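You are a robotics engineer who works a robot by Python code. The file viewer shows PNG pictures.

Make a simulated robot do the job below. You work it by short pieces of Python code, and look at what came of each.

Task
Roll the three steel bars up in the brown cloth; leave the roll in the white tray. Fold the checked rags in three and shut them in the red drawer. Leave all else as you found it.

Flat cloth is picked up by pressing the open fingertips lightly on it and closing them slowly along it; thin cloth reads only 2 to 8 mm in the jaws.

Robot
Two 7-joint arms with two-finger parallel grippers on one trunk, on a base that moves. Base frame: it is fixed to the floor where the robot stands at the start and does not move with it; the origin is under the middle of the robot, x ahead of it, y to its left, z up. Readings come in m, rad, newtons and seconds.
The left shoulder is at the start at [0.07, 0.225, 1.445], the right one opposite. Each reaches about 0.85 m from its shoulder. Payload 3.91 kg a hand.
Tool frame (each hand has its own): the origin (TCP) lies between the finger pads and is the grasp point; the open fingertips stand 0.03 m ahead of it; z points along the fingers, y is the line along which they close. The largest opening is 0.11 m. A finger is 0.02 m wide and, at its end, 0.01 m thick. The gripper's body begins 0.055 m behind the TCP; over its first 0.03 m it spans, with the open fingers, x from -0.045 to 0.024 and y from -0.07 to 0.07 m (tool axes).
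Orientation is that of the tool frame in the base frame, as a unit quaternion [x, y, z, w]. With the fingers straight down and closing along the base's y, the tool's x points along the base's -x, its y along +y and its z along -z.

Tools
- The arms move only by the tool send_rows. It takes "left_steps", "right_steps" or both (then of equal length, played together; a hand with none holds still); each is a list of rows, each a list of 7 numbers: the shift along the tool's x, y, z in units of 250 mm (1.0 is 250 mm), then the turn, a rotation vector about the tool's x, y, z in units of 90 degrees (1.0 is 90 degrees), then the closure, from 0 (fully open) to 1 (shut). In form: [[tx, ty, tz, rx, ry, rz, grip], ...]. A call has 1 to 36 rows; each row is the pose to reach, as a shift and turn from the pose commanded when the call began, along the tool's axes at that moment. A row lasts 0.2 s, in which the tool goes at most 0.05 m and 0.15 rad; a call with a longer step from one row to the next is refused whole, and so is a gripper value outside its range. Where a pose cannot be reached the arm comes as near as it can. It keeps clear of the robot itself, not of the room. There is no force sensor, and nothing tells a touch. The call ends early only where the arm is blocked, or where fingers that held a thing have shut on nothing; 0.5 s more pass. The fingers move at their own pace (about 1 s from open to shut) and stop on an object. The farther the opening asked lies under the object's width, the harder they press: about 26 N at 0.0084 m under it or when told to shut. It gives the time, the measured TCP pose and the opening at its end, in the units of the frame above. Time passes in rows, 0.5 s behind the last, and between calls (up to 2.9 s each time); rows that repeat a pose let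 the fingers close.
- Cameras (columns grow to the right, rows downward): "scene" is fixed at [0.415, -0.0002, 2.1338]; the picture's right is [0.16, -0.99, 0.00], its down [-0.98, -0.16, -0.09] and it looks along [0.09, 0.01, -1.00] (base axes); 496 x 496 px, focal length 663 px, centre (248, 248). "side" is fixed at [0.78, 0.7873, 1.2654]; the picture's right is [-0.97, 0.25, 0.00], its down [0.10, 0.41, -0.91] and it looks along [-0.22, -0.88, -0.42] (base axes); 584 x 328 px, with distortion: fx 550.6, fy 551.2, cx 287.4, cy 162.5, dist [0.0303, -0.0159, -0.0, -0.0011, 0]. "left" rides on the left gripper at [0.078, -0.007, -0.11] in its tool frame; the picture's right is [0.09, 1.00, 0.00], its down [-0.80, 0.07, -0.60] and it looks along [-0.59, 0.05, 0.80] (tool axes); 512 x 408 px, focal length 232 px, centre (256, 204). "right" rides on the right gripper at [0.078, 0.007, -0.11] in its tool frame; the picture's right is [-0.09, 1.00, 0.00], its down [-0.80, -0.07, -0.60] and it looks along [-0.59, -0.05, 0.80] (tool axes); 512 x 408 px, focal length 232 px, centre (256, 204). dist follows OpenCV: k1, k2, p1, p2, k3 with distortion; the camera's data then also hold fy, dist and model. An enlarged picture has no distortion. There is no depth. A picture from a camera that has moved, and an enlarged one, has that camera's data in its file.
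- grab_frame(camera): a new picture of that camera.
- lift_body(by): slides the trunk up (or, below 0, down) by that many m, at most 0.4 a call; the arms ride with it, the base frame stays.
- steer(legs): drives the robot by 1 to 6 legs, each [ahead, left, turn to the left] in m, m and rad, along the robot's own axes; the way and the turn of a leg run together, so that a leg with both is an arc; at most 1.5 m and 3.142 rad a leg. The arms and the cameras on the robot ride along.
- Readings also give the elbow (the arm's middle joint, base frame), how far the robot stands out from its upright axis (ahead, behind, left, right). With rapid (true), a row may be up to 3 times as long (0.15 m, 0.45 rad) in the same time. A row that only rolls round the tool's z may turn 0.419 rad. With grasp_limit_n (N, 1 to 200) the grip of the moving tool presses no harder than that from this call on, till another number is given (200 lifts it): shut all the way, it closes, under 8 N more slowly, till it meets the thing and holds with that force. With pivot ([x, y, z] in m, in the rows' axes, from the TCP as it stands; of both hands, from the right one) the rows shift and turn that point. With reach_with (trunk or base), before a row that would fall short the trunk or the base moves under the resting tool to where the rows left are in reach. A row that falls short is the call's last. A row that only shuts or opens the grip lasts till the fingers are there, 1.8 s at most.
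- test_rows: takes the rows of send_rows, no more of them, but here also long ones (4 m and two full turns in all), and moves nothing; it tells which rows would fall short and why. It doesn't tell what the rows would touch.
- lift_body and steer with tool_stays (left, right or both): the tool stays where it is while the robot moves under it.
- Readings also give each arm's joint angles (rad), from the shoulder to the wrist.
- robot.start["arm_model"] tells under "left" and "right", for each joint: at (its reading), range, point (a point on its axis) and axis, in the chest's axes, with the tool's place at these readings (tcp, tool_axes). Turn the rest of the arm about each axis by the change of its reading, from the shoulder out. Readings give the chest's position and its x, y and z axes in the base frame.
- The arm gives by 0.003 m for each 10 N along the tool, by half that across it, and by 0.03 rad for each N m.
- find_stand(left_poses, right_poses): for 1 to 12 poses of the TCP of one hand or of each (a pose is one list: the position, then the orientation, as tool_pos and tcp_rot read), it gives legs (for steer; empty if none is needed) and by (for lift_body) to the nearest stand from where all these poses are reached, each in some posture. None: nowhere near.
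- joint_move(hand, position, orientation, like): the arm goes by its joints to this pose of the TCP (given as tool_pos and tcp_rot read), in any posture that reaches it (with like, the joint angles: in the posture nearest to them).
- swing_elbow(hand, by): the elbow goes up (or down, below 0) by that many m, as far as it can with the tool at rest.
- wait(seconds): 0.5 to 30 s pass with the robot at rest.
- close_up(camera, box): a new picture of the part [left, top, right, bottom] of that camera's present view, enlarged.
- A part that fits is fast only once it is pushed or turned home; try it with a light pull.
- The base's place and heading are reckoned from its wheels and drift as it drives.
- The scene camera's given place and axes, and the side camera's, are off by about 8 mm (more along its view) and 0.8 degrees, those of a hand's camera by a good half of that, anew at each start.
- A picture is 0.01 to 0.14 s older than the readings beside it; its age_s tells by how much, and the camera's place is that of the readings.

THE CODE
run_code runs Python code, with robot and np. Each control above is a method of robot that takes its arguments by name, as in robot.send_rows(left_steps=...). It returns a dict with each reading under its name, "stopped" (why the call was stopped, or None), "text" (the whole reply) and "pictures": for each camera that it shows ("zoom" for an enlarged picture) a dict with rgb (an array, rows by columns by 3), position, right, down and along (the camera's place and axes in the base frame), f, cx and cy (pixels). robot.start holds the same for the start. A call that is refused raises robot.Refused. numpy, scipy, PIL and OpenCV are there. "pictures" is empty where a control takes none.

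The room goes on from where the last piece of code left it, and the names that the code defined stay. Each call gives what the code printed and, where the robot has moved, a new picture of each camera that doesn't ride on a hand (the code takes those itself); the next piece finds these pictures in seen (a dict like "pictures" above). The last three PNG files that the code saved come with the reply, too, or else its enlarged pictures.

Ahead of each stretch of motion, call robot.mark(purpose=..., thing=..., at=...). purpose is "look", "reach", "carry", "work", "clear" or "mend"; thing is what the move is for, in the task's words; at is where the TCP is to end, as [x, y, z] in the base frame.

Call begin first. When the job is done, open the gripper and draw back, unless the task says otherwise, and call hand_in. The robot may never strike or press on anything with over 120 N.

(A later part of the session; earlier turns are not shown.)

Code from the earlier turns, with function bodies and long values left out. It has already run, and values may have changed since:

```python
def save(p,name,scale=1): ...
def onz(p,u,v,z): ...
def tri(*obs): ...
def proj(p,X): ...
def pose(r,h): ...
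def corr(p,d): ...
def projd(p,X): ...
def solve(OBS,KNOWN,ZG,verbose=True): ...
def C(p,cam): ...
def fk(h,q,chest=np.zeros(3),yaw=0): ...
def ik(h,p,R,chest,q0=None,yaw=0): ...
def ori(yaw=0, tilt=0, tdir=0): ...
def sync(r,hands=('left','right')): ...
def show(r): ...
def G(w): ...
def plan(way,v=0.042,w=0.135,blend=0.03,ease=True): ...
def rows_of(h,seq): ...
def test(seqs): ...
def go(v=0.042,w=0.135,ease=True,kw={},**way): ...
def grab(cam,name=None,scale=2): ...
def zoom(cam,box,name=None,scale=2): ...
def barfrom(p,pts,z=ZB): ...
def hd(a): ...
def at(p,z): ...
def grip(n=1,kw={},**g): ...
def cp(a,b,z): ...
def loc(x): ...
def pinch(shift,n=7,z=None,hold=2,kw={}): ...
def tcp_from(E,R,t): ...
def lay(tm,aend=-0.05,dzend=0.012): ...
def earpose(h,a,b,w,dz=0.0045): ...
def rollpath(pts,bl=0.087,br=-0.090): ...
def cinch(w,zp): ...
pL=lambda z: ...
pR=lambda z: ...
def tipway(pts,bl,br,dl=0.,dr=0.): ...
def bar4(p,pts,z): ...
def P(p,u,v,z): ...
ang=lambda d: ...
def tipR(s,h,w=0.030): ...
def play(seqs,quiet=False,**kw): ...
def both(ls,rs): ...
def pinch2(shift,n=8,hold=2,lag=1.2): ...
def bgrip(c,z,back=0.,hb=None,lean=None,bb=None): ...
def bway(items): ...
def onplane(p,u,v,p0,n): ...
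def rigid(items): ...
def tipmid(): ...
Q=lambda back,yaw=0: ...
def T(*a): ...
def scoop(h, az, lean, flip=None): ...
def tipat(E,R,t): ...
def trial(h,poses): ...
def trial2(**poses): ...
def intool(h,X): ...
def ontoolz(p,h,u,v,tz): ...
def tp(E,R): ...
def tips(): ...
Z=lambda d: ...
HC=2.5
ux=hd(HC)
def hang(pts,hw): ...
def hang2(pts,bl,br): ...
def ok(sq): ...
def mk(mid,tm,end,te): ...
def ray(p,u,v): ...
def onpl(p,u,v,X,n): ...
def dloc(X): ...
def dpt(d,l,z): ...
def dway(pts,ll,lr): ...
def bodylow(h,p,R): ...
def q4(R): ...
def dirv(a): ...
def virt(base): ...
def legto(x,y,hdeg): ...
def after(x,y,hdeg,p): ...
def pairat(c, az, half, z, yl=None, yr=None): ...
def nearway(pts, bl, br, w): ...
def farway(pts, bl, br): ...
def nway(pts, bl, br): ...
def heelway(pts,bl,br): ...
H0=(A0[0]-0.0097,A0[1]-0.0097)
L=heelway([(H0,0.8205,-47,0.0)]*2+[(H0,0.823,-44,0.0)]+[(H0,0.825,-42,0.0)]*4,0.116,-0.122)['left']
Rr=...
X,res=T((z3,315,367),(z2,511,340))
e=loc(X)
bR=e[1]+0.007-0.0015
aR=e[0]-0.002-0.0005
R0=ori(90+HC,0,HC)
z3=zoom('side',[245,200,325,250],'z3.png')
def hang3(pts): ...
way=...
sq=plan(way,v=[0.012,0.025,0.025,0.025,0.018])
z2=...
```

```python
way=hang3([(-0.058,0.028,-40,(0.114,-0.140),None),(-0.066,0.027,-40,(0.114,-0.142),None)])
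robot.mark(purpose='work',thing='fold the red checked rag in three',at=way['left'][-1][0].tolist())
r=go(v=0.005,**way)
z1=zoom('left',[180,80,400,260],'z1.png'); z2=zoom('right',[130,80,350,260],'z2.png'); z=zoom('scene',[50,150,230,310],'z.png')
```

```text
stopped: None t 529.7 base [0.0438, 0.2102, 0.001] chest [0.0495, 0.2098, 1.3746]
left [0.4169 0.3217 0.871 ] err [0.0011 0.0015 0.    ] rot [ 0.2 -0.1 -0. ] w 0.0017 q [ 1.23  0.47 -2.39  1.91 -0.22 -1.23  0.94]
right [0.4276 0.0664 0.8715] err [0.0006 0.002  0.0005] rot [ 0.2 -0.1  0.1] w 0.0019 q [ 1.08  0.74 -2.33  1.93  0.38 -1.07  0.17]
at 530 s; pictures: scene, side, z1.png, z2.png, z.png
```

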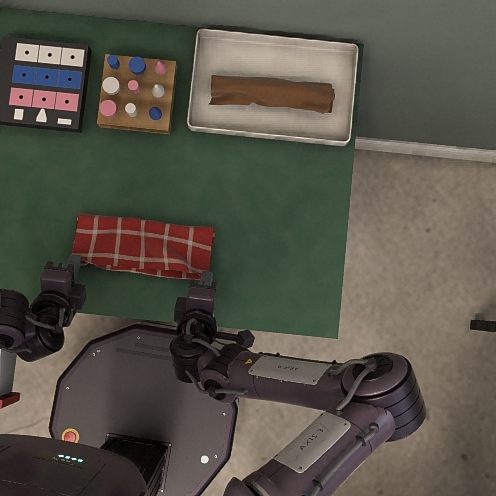

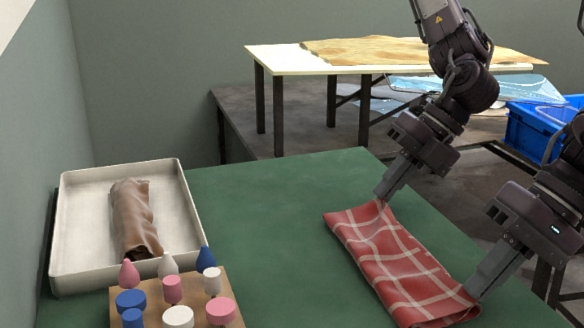

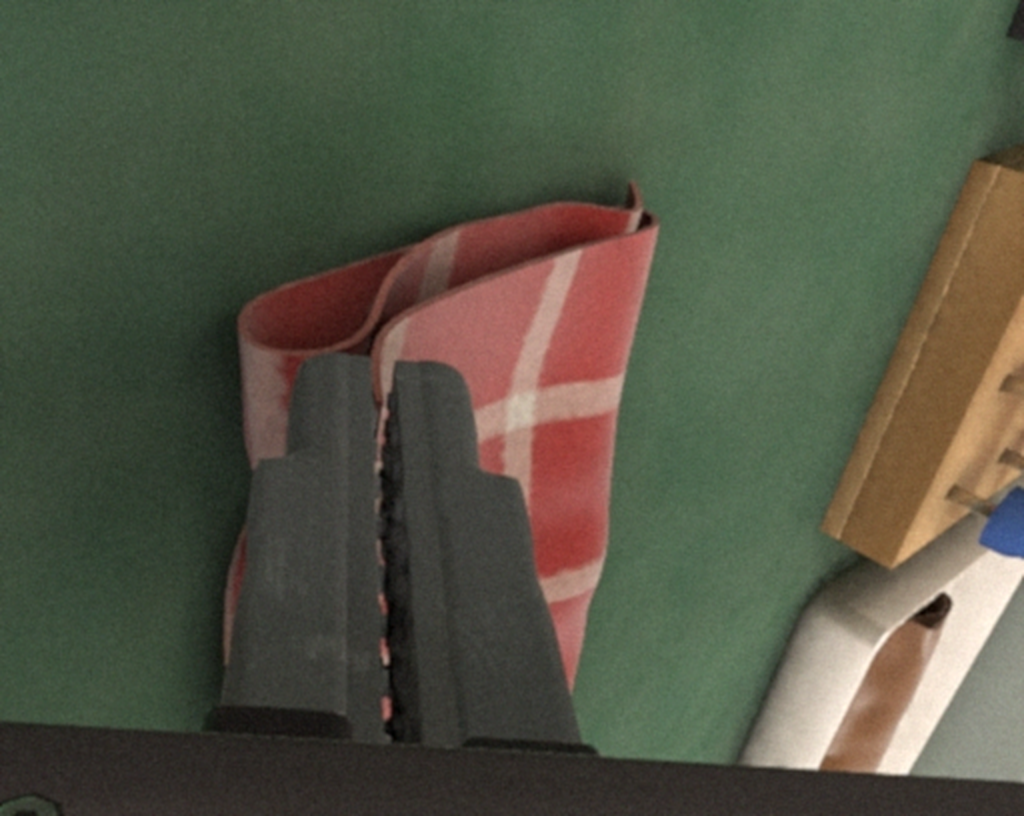

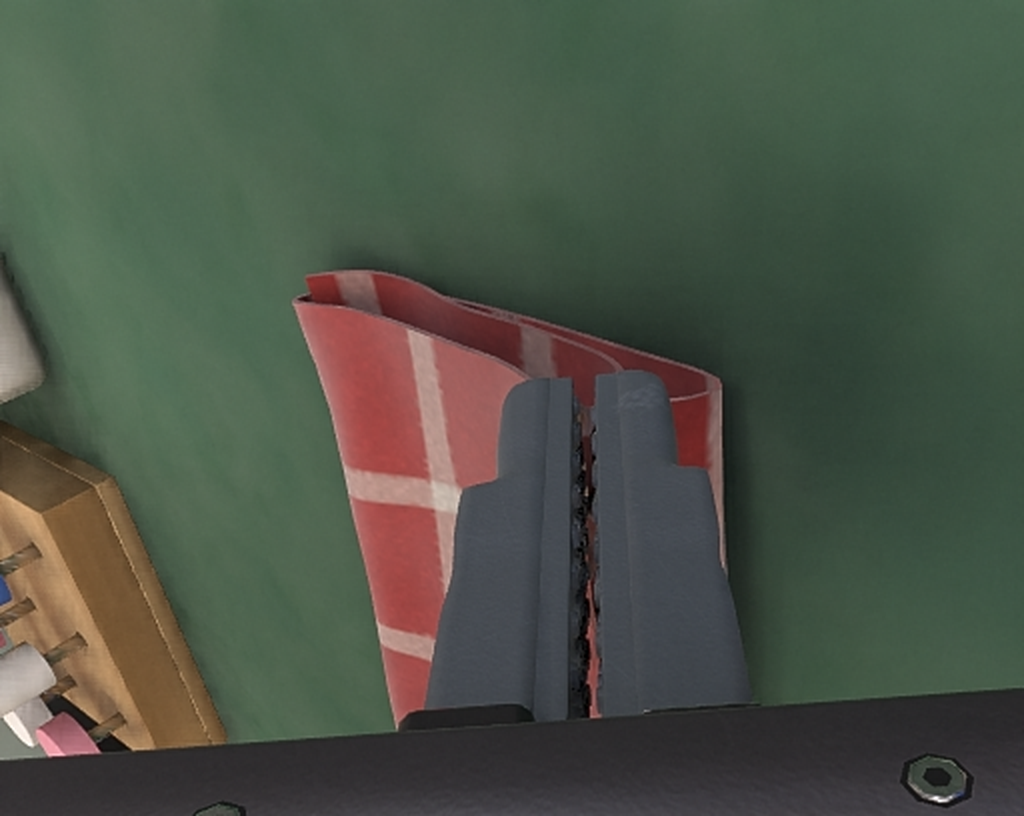

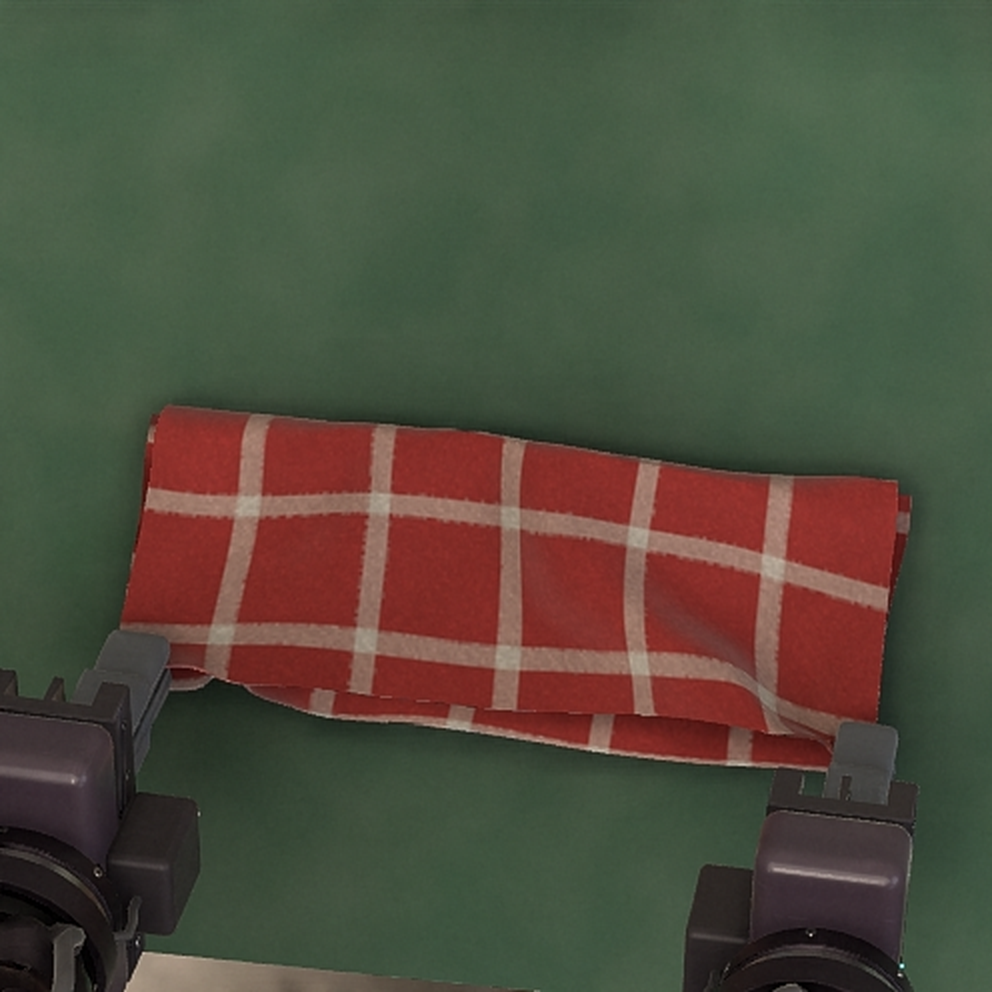

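```python
g=G(0.026)
way=hang3([(-0.069,0.033,-40,(0.114,-0.142),g),(-0.092,0.040,-38,(0.114,-0.141),g),(-0.085,0.058,-22,(0.112,-0.13),G(0.034)),(-0.060,0.052,-4,(0.109,-0.120),G(0.037))])
sq=plan(way,v=[0.002,0.016,0.02,0.02]); print(ok(sq))
if ok(sq).startswith('ok'):
    robot.mark(purpose='reach',thing='folded red rag',at=way['left'][-1][0].tolist())
    r=play(sq)
    z1=zoom('left',[200,80,400,240],'z1.png'); z2=zoom('right',[120,80,320,240],'z2.png'); z3=zoom('side',[310,180,500,328],'z3.png')
```

```text
ok 12
stopped: None t 532.9 base [0.0438, 0.2102, 0.001] chest [0.05, 0.21, 1.3747]
left [0.4396 0.3178 0.9031] err [0.0004 0.0016 0.0002] rot [-0.1 -0.1  0. ] w 0.0355 q [ 0.98  0.59 -1.53  1.71 -1.28 -0.59  1.06]
right [0.449  0.0897 0.9031] err [-0.0002  0.0023  0.0002] rot [0.1 0.1 0. ] w 0.0354 q [ 0.81  0.62 -1.3   1.69 -1.36 -0.68  0.86]
at 533 s; pictures: scene, side, z1.png, z2.png, z3.png
```

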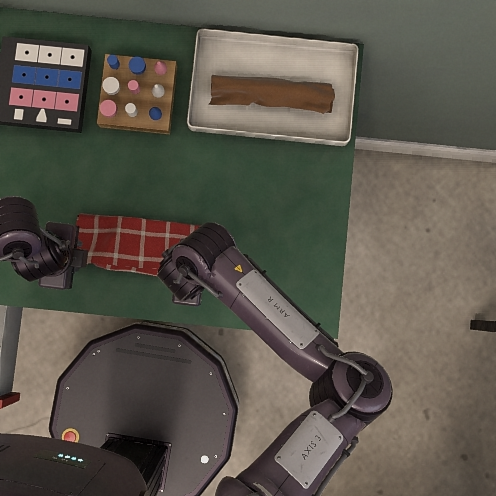

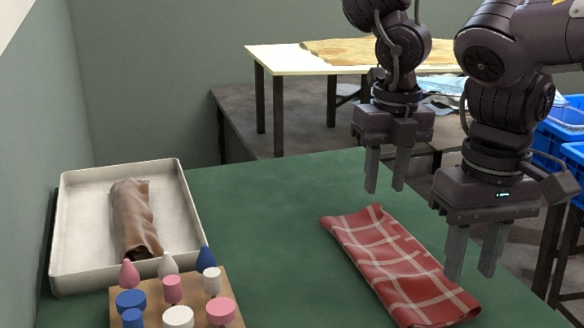

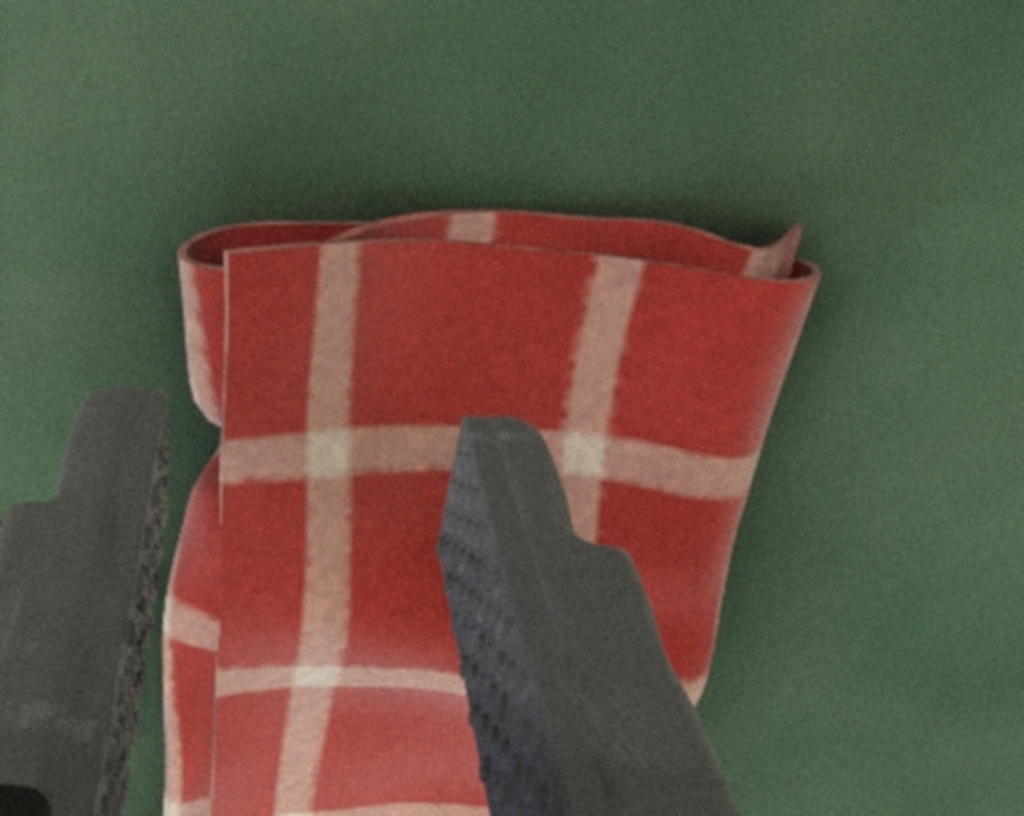

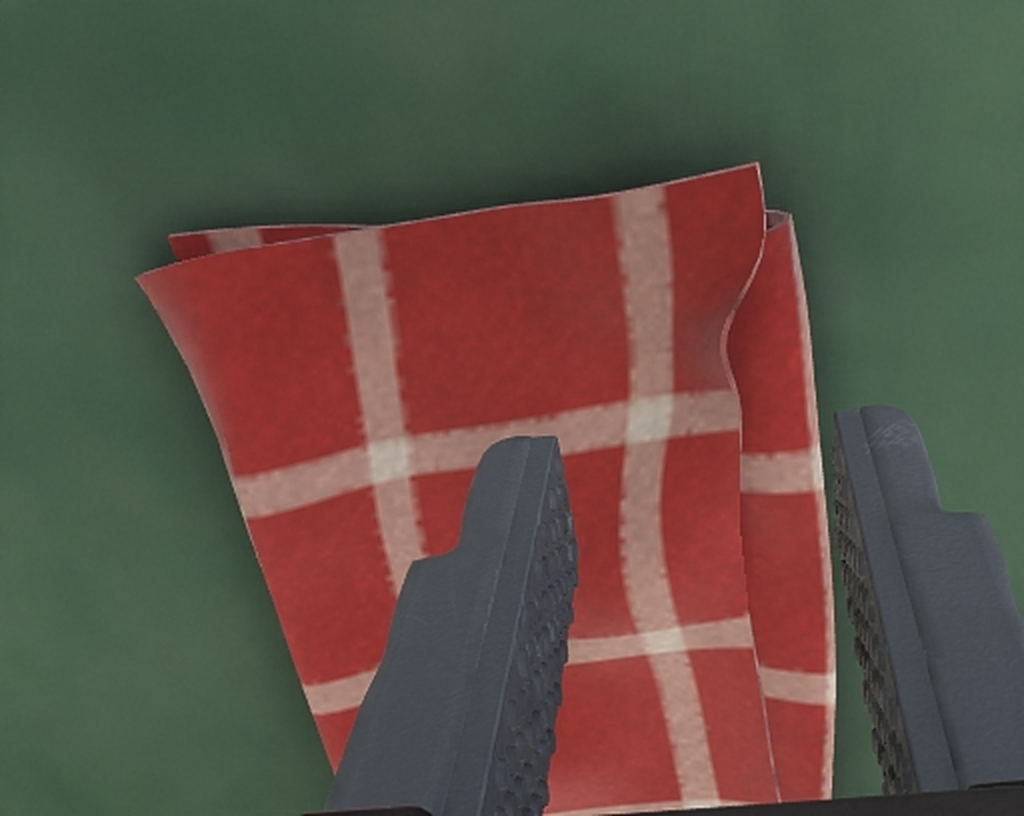

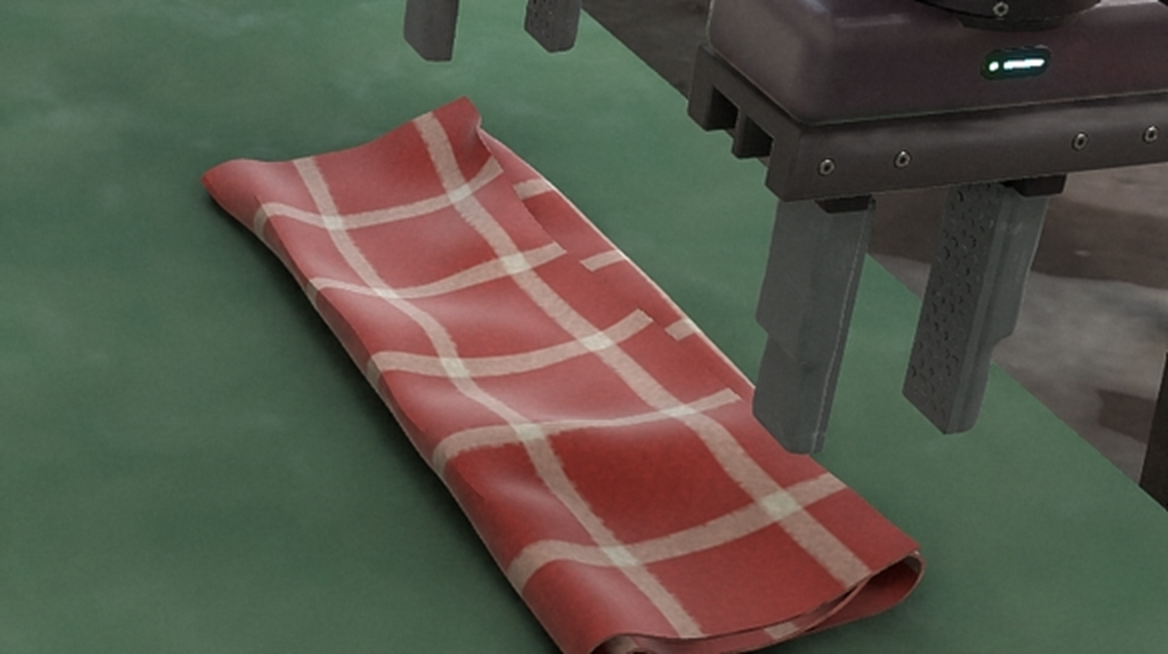

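```python
print('L crease',[loc(P(z1,u,v,0.829)).round(4) for u,v in ((179,258),(186,340),(195,400))],'edge',[loc(P(z1,u,v,0.836)).round(4) for u,v in ((226,252),(223,400))],'far',loc(P(z1,820,272,0.828)))
print('R crease',[loc(P(z2,u,v,0.827)).round(4) for u,v in ((792,214),(810,330),(822,470))],'edge',[loc(P(z2,u,v,0.835)).round(4) for u,v in ((758,163),(724,345),(740,420))],'far',loc(P(z2,137,277,0.828)))
print(loc(T((z1,226,252),(z3,917,548))[0]),loc(T((z2,758,163),(z3,468,98))[0]))
```

```text
L crease [array([-0.0768,  0.121 ,  0.829 ]), array([-0.0753,  0.108 ,  0.829 ]), array([-0.0735,  0.0979,  0.829 ])] edge [array([-0.0702,  0.1248,  0.836 ]), array([-0.0693,  0.1015,  0.836 ])] far [0.0239 0.1249 0.828 ]
R crease [array([-0.0737, -0.1387,  0.827 ]), array([-0.0757, -0.1197,  0.827 ]), array([-0.0769, -0.0936,  0.827 ])] edge [array([-0.0692, -0.1489,  0.835 ]), array([-0.0621, -0.1214,  0.835 ]), array([-0.0637, -0.1082,  0.835 ])] far [ 0.0342 -0.1366  0.828 ]
[-0.0697  0.1254  0.8404] [-0.0689 -0.1486  0.8339]
at 533 s; pictures: none, as the robot has not moved
```

```python
g=G(0.037)
way=hang2([(-0.0628,dz,-2.5,g) for dz in (0.040,0.026,0.014,0.005,0.0)],0.107,-0.120)
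robot.mark(purpose='reach',thing='folded red rag',at=way['left'][-1][0].tolist())
r=play(way)
r=pinch2({'left':ux*0.012,'right':ux*0.012},n=8,hold=2)
z1=zoom('left',[200,95,340,215],'z1.png'); z2=zoom('right',[180,105,320,225],'z2.png'); z3=zoom('side',[300,190,520,328],'z3.png')
```

```text
stopped: None t 534.3 base [0.0438, 0.2102, 0.001] chest [0.0489, 0.2101, 1.3759]
left [0.4385 0.3164 0.8523] err [0.0012 0.0023 0.0013] rot [ 0.4 -0.2  0.1] w 0.0355 q [ 0.91  0.54 -1.58  1.56 -1.14 -0.59  0.93]
right [0.4477 0.0895 0.8522] err [0.0005 0.0022 0.0012] rot [-0.2 -0.1  0. ] w 0.0354 q [ 0.81  0.58 -1.42  1.54 -1.18 -0.64  0.74]
stopped: None t 536.6 base [0.0437, 0.2102, 0.001] chest [0.0469, 0.2101, 1.3757]
left [0.4479 0.3159 0.8529] err [-0.0014  0.0013  0.0019] rot [-0.1  0.2 -0.4] w 0.0109 q [ 0.92  0.52 -1.57  1.52 -1.15 -0.56  0.9 ]
right [0.4578 0.0908 0.8533] err [-0.0014  0.003   0.0023] rot [0.  0.1 0.3] w 0.0041 q [ 0.82  0.56 -1.42  1.5  -1.18 -0.62  0.71]
at 537 s; pictures: scene, side, z1.png, z2.png, z3.png
```

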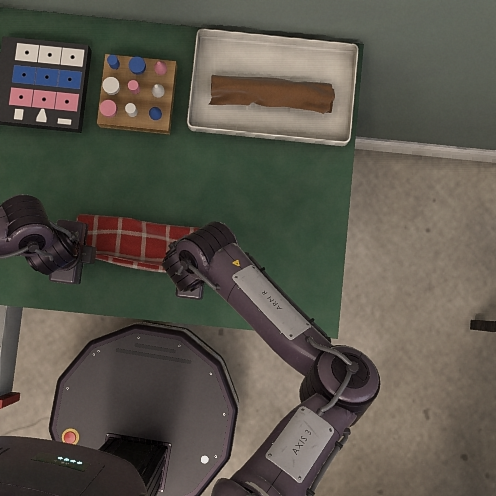

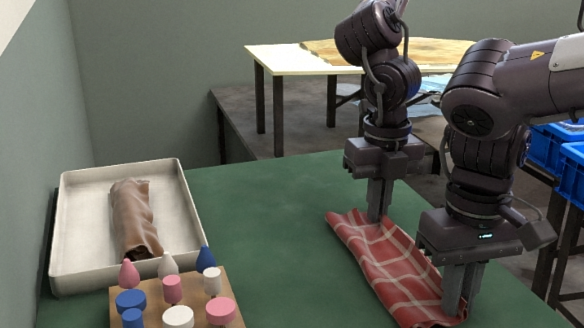

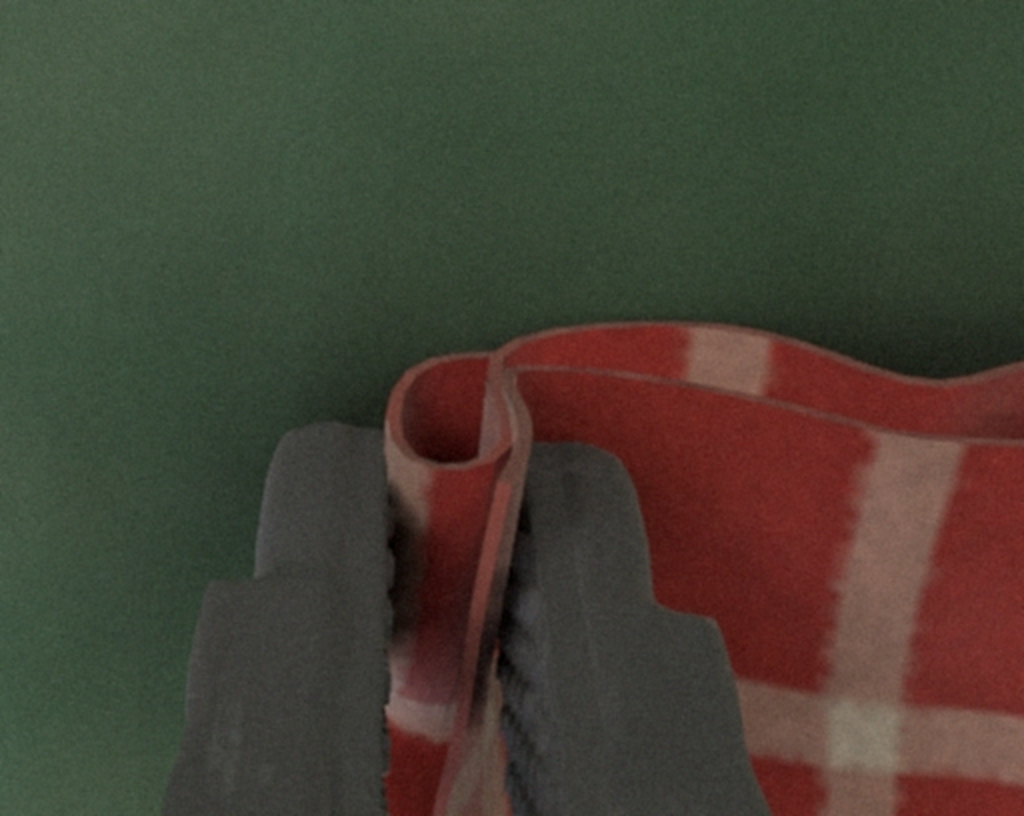

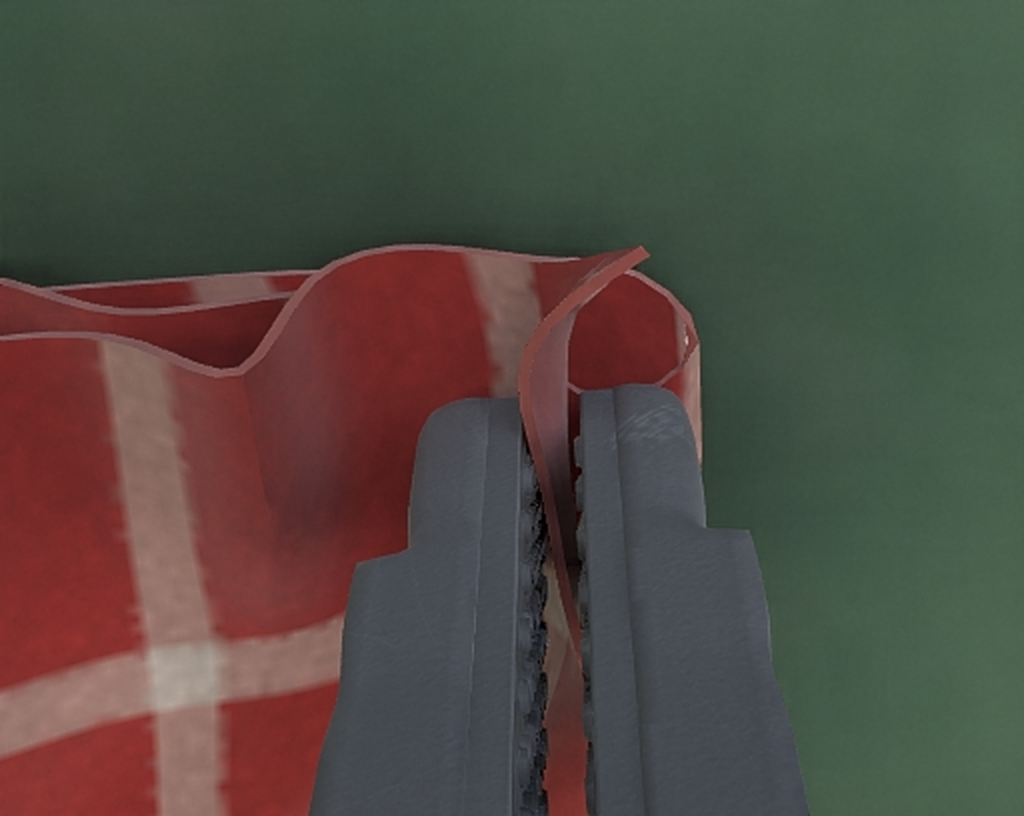

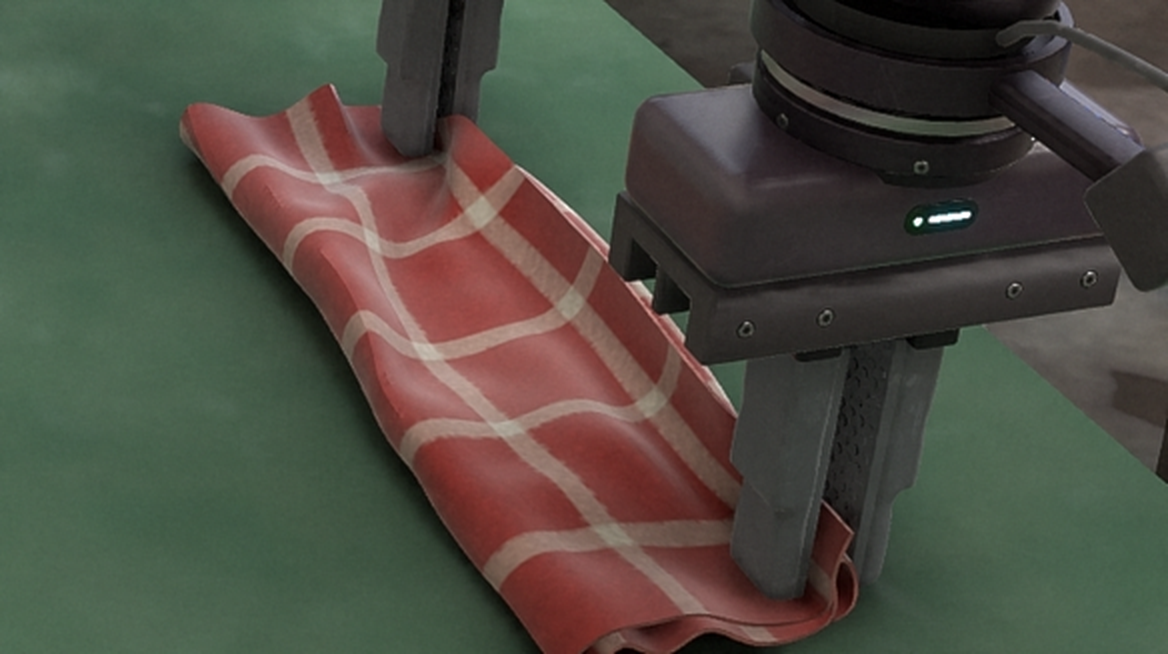

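```python
way=hang2([(-0.050,0.012,-2.5,None),(-0.040,0.042,-2,None)],0.107,-0.120)
robot.mark(purpose='carry',thing='folded red rag',at=way['left'][-1][0].tolist())
r=go(v=[0.008,0.015],**way)
z1=zoom('left',[200,95,340,215],'z1.png'); z2=zoom('right',[180,105,320,225],'z2.png'); z3=zoom('side',[300,170,520,328],'z3.png')
```

```text
stopped: None t 538.3 base [0.0438, 0.2102, 0.001] chest [0.0505, 0.2102, 1.3757]
left [0.4614 0.3172 0.8933] err [0.0011 0.0021 0.0003] rot [-0.  -0.1 -0.1] w 0.01 q [ 0.98  0.55 -1.52  1.59 -1.27 -0.54  0.98]
right [0.4711 0.0907 0.8937] err [0.0009 0.0024 0.0007] rot [-0.1 -0.4  0.2] w 0.0019 q [ 0.88  0.58 -1.36  1.57 -1.32 -0.6   0.81]
at 538 s; pictures: scene, side, z1.png, z2.png, z3.png
```

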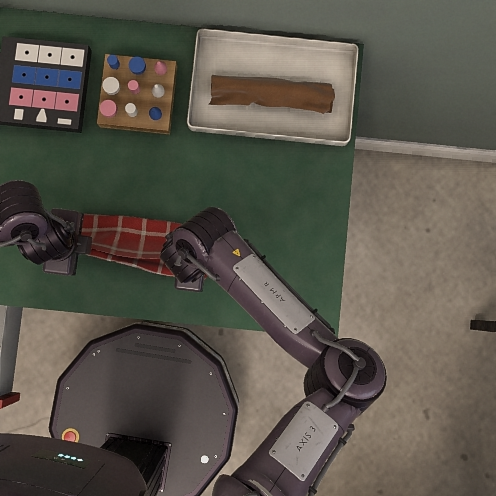

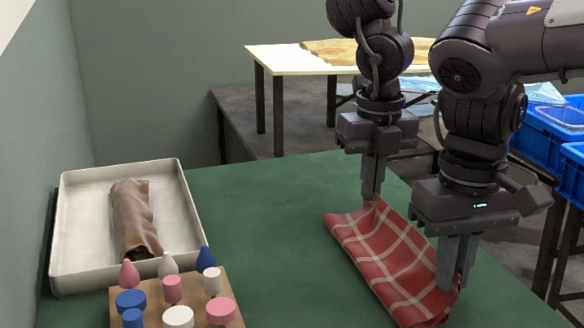

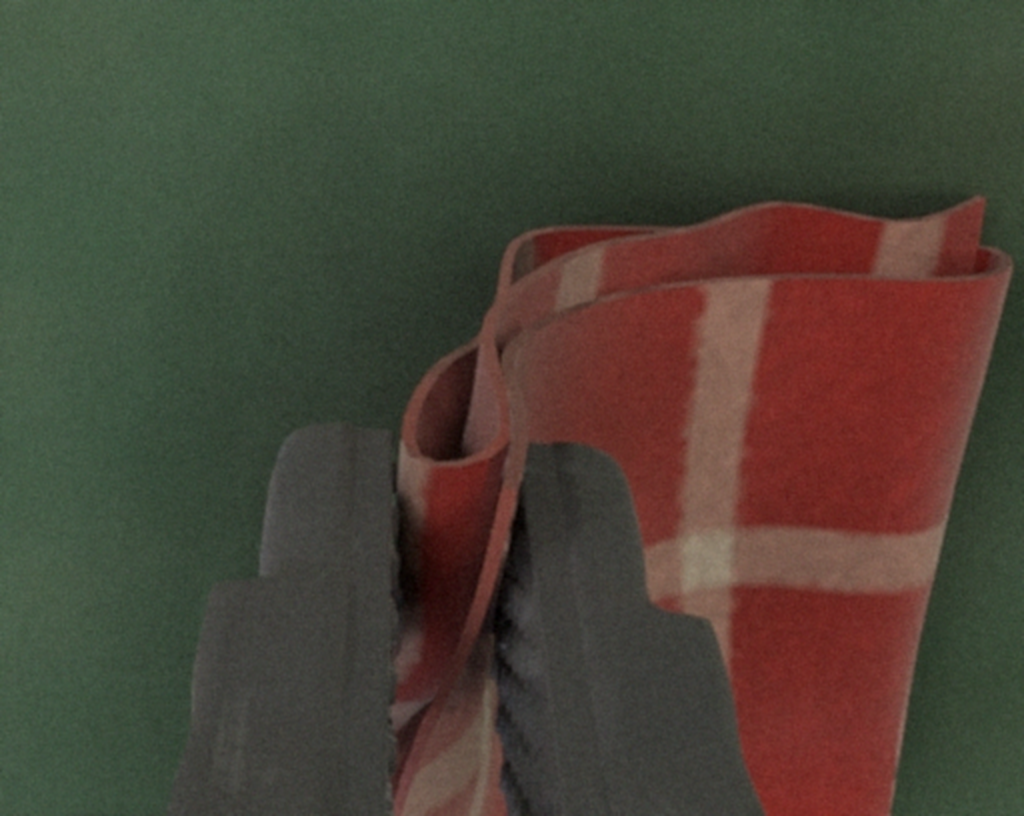

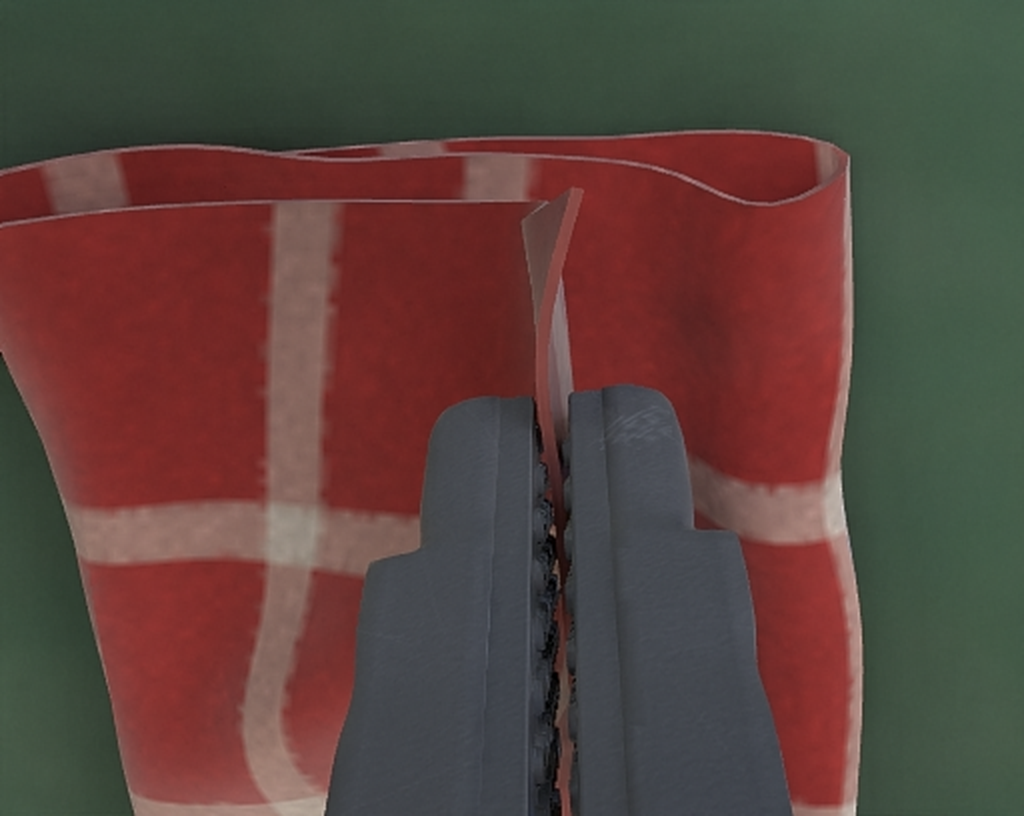

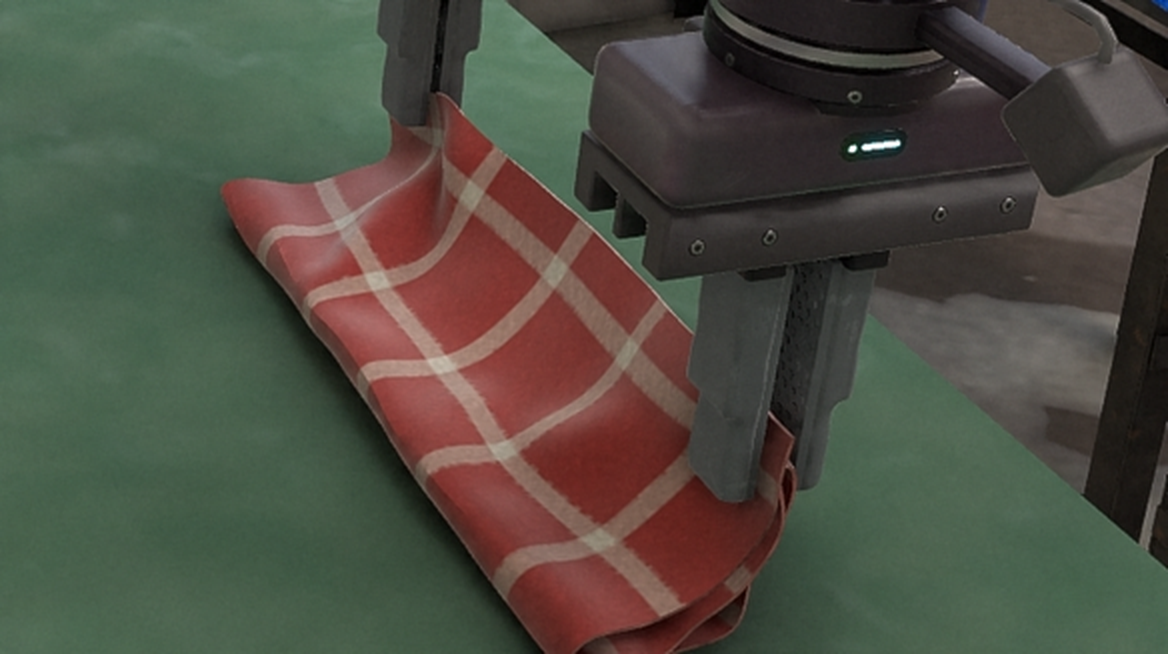

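```python
way=hang3([((-0.044,-0.052),(0.034,0.022),(-2.5,-6),(0.107,-0.120),None),((-0.047,-0.058),(0.028,0.020),(-2.5,-8),(0.107,-0.120),None),((-0.047,-0.060),(0.028,0.024),(-2.5,-6),(0.107,-0.120),None),((-0.047,-0.060),(0.028,0.040),(-2.5,-3),(0.107,-0.122),None)])
way['right'][2]=way['right'][2][:2]+(G(0.03),); way['right'][3]=way['right'][3][:2]+(G(0.05),)
robot.mark(purpose='mend',thing='folded red rag',at=way['right'][-1][0].tolist())
r=go(v=[0.012,0.006,0.002,0.008],**way)
z2=zoom('right',[140,80,340,240],'z2.png'); z3=zoom('side',[300,170,520,328],'z3.png')
```

```text
stopped: None t 541.1 base [0.0438, 0.2102, 0.001] chest [0.0503, 0.21, 1.3757]
left [0.4545 0.3168 0.8786] err [ 0.0014  0.002  -0.0004] rot [ 0.1  0.1 -0.1] w 0.01 q [ 0.95  0.54 -1.53  1.58 -1.23 -0.56  0.96]
right [0.4502 0.0874 0.8917] err [0.0004 0.002  0.0007] rot [ 0.1 -0.2  0.1] w 0.0507 q [ 0.84  0.62 -1.37  1.66 -1.3  -0.64  0.83]
at 541 s; pictures: scene, side, z2.png, z3.png
```

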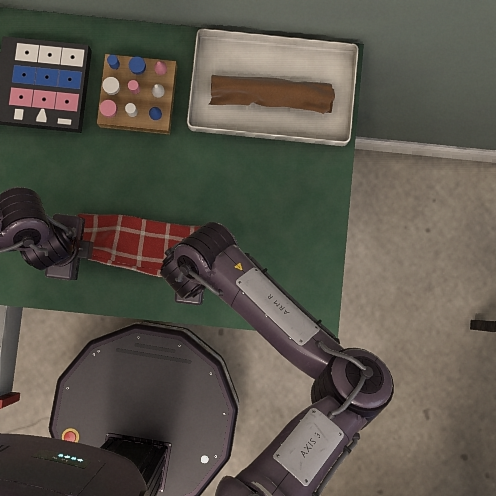

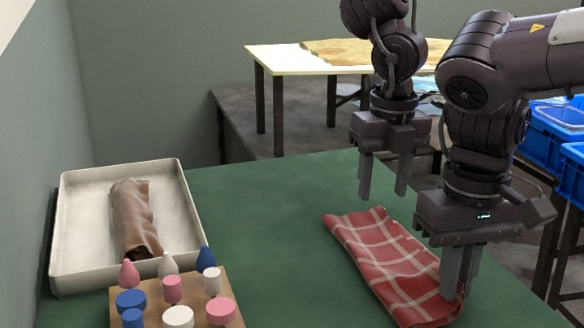

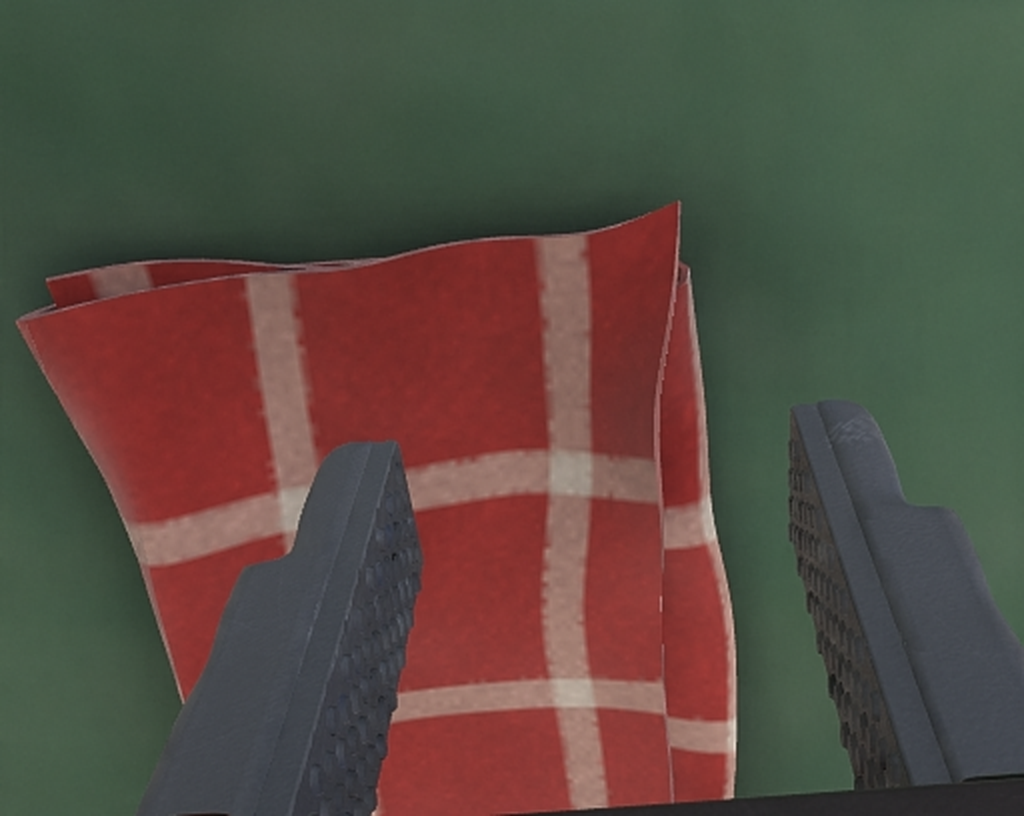

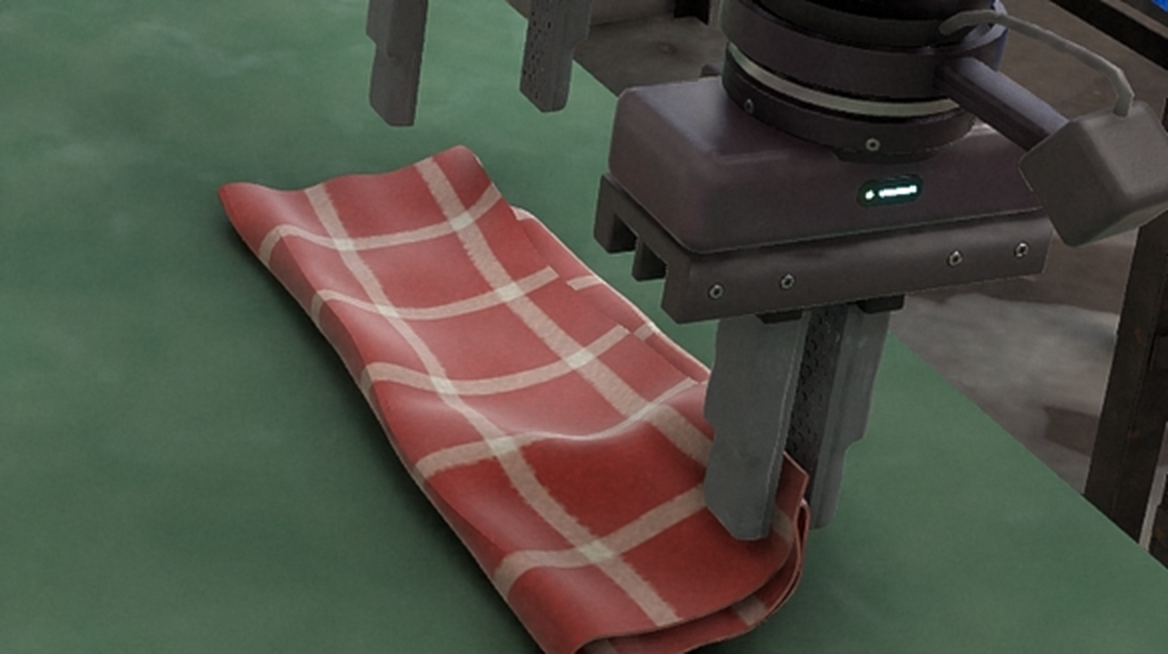

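```python
cs=[loc(P(z2,u,v,0.827)).round(4) for u,v in ((690,272),(702,400),(715,520))]; print(cs)
ac=cs[1][0]-0.007+0.025-0.0005; bb=cs[0][1]+0.014-0.002; print(ac,bb)
g=G(0.05); R_=ori(90+HC,-2,HC)
sq=[(tp(cp(ac,bb,0.821+dz),R_),R_,g) for dz in (0.028,0.016,0.006,-0.0002)]
robot.mark(purpose='mend',thing='folded red rag',at=sq[-1][0].tolist())
r=play({'right':sq})
r=pinch2({'right':ux*0.019},n=11,hold=2,lag=0.3)
z2=zoom('right',[180,105,320,225],'z2.png'); z3=zoom('side',[320,185,440,260],'z3.png')
```

```text
[array([-0.0731, -0.1359,  0.827 ]), array([-0.0742, -0.1149,  0.827 ]), array([-0.0755, -0.0924,  0.827 ])]
-0.05670000000000001 -0.1239
stopped: None t 542.4 base [0.0438, 0.2102, 0.001] chest [0.0497, 0.2103, 1.3758]
left [0.4543 0.3171 0.8787] err [ 0.0012  0.0023 -0.0003] rot [ 0.  -0.  -0.1] w 0.01 q [ 0.95  0.54 -1.53  1.57 -1.23 -0.56  0.96]
right [0.454  0.0863 0.8518] err [0.0003 0.0026 0.001 ] rot [-0.  -0.3  0.2] w 0.0507 q [ 0.8   0.58 -1.4   1.52 -1.18 -0.63  0.71]
stopped: None t 545.2 base [0.0437, 0.2102, 0.001] chest [0.0487, 0.2102, 1.3757]
left [0.4541 0.3169 0.8787] err [ 0.001   0.0021 -0.0003] rot [ 0.  -0.  -0.1] w 0.01 q [ 0.95  0.54 -1.53  1.57 -1.23 -0.56  0.96]
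right [0.471  0.087  0.8525] err [-0.0017  0.0025  0.0017] rot [-0.1  0.5  0.1] w 0.0049 q [ 0.83  0.55 -1.39  1.44 -1.2  -0.6   0.68]
at 545 s; pictures: scene, side, z2.png, z3.png
```

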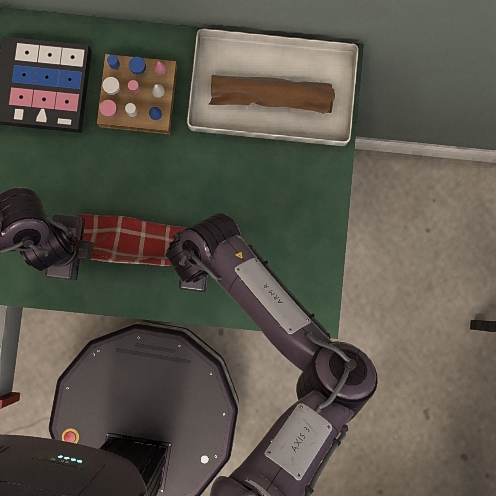

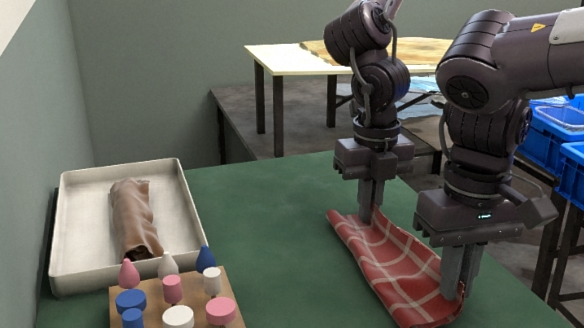

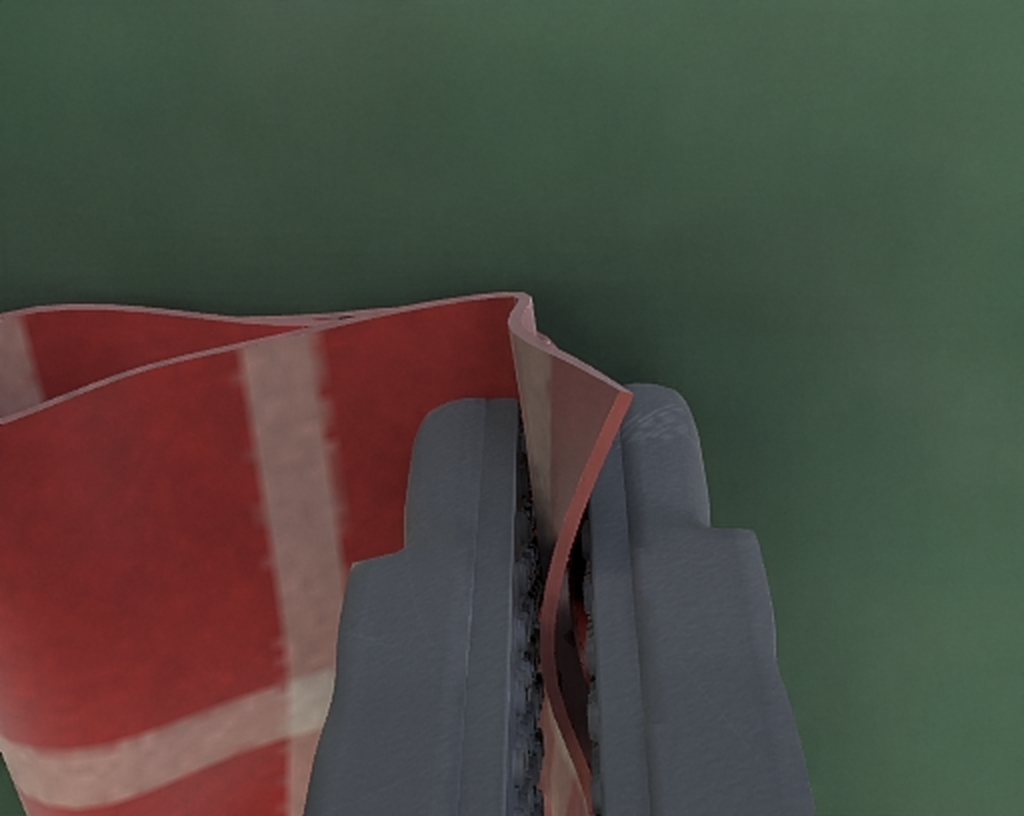

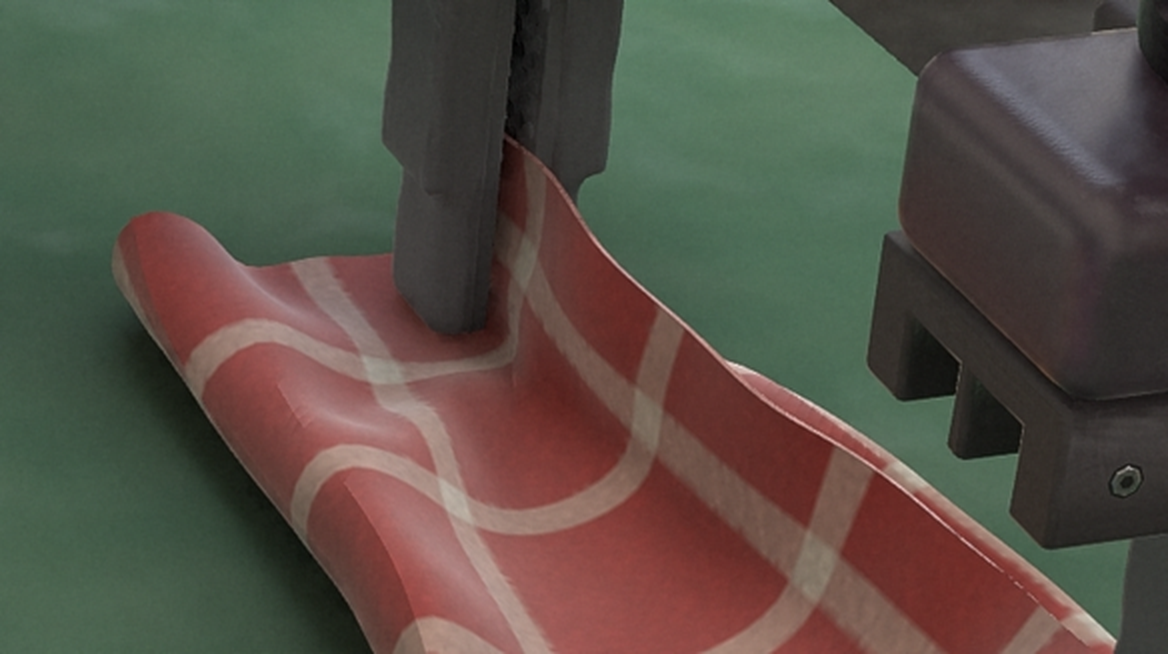

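```python
way=hang3([((-0.046,-0.037),(0.033,0.015),-2,(0.107,-0.123),None),((-0.034,-0.030),(0.07,0.06),-1,(0.107,-0.122),None),(-0.025,(0.122,0.114),0,(0.107,-0.122),None)])
robot.mark(purpose='carry',thing='folded red rag',at=way['left'][-1][0].tolist())
r=go(v=[0.008,0.018,0.02],**way)
z1=zoom('left',[180,75,360,235],'z1.png'); z2=zoom('right',[160,85,340,245],'z2.png'); z3=zoom('side',[300,130,520,328],'z3.png')
```

```text
stopped: None t 547.5 base [0.0438, 0.2102, 0.001] chest [0.0509, 0.2101, 1.3757]
left [0.4773 0.3179 0.9729] err [ 0.0009  0.0021 -0.0001] rot [ 0.  -0.2 -0.1] w 0.01 q [ 1.34  0.55 -1.73  1.71 -1.32 -0.24  1.19]
right [0.4866 0.089  0.9649] err [ 0.0003  0.002  -0.0001] rot [-0.2 -0.2 -0.1] w 0.0044 q [ 1.22  0.59 -1.6   1.67 -1.38 -0.32  1.02]
at 548 s; pictures: scene, side, z1.png, z2.png, z3.png
```

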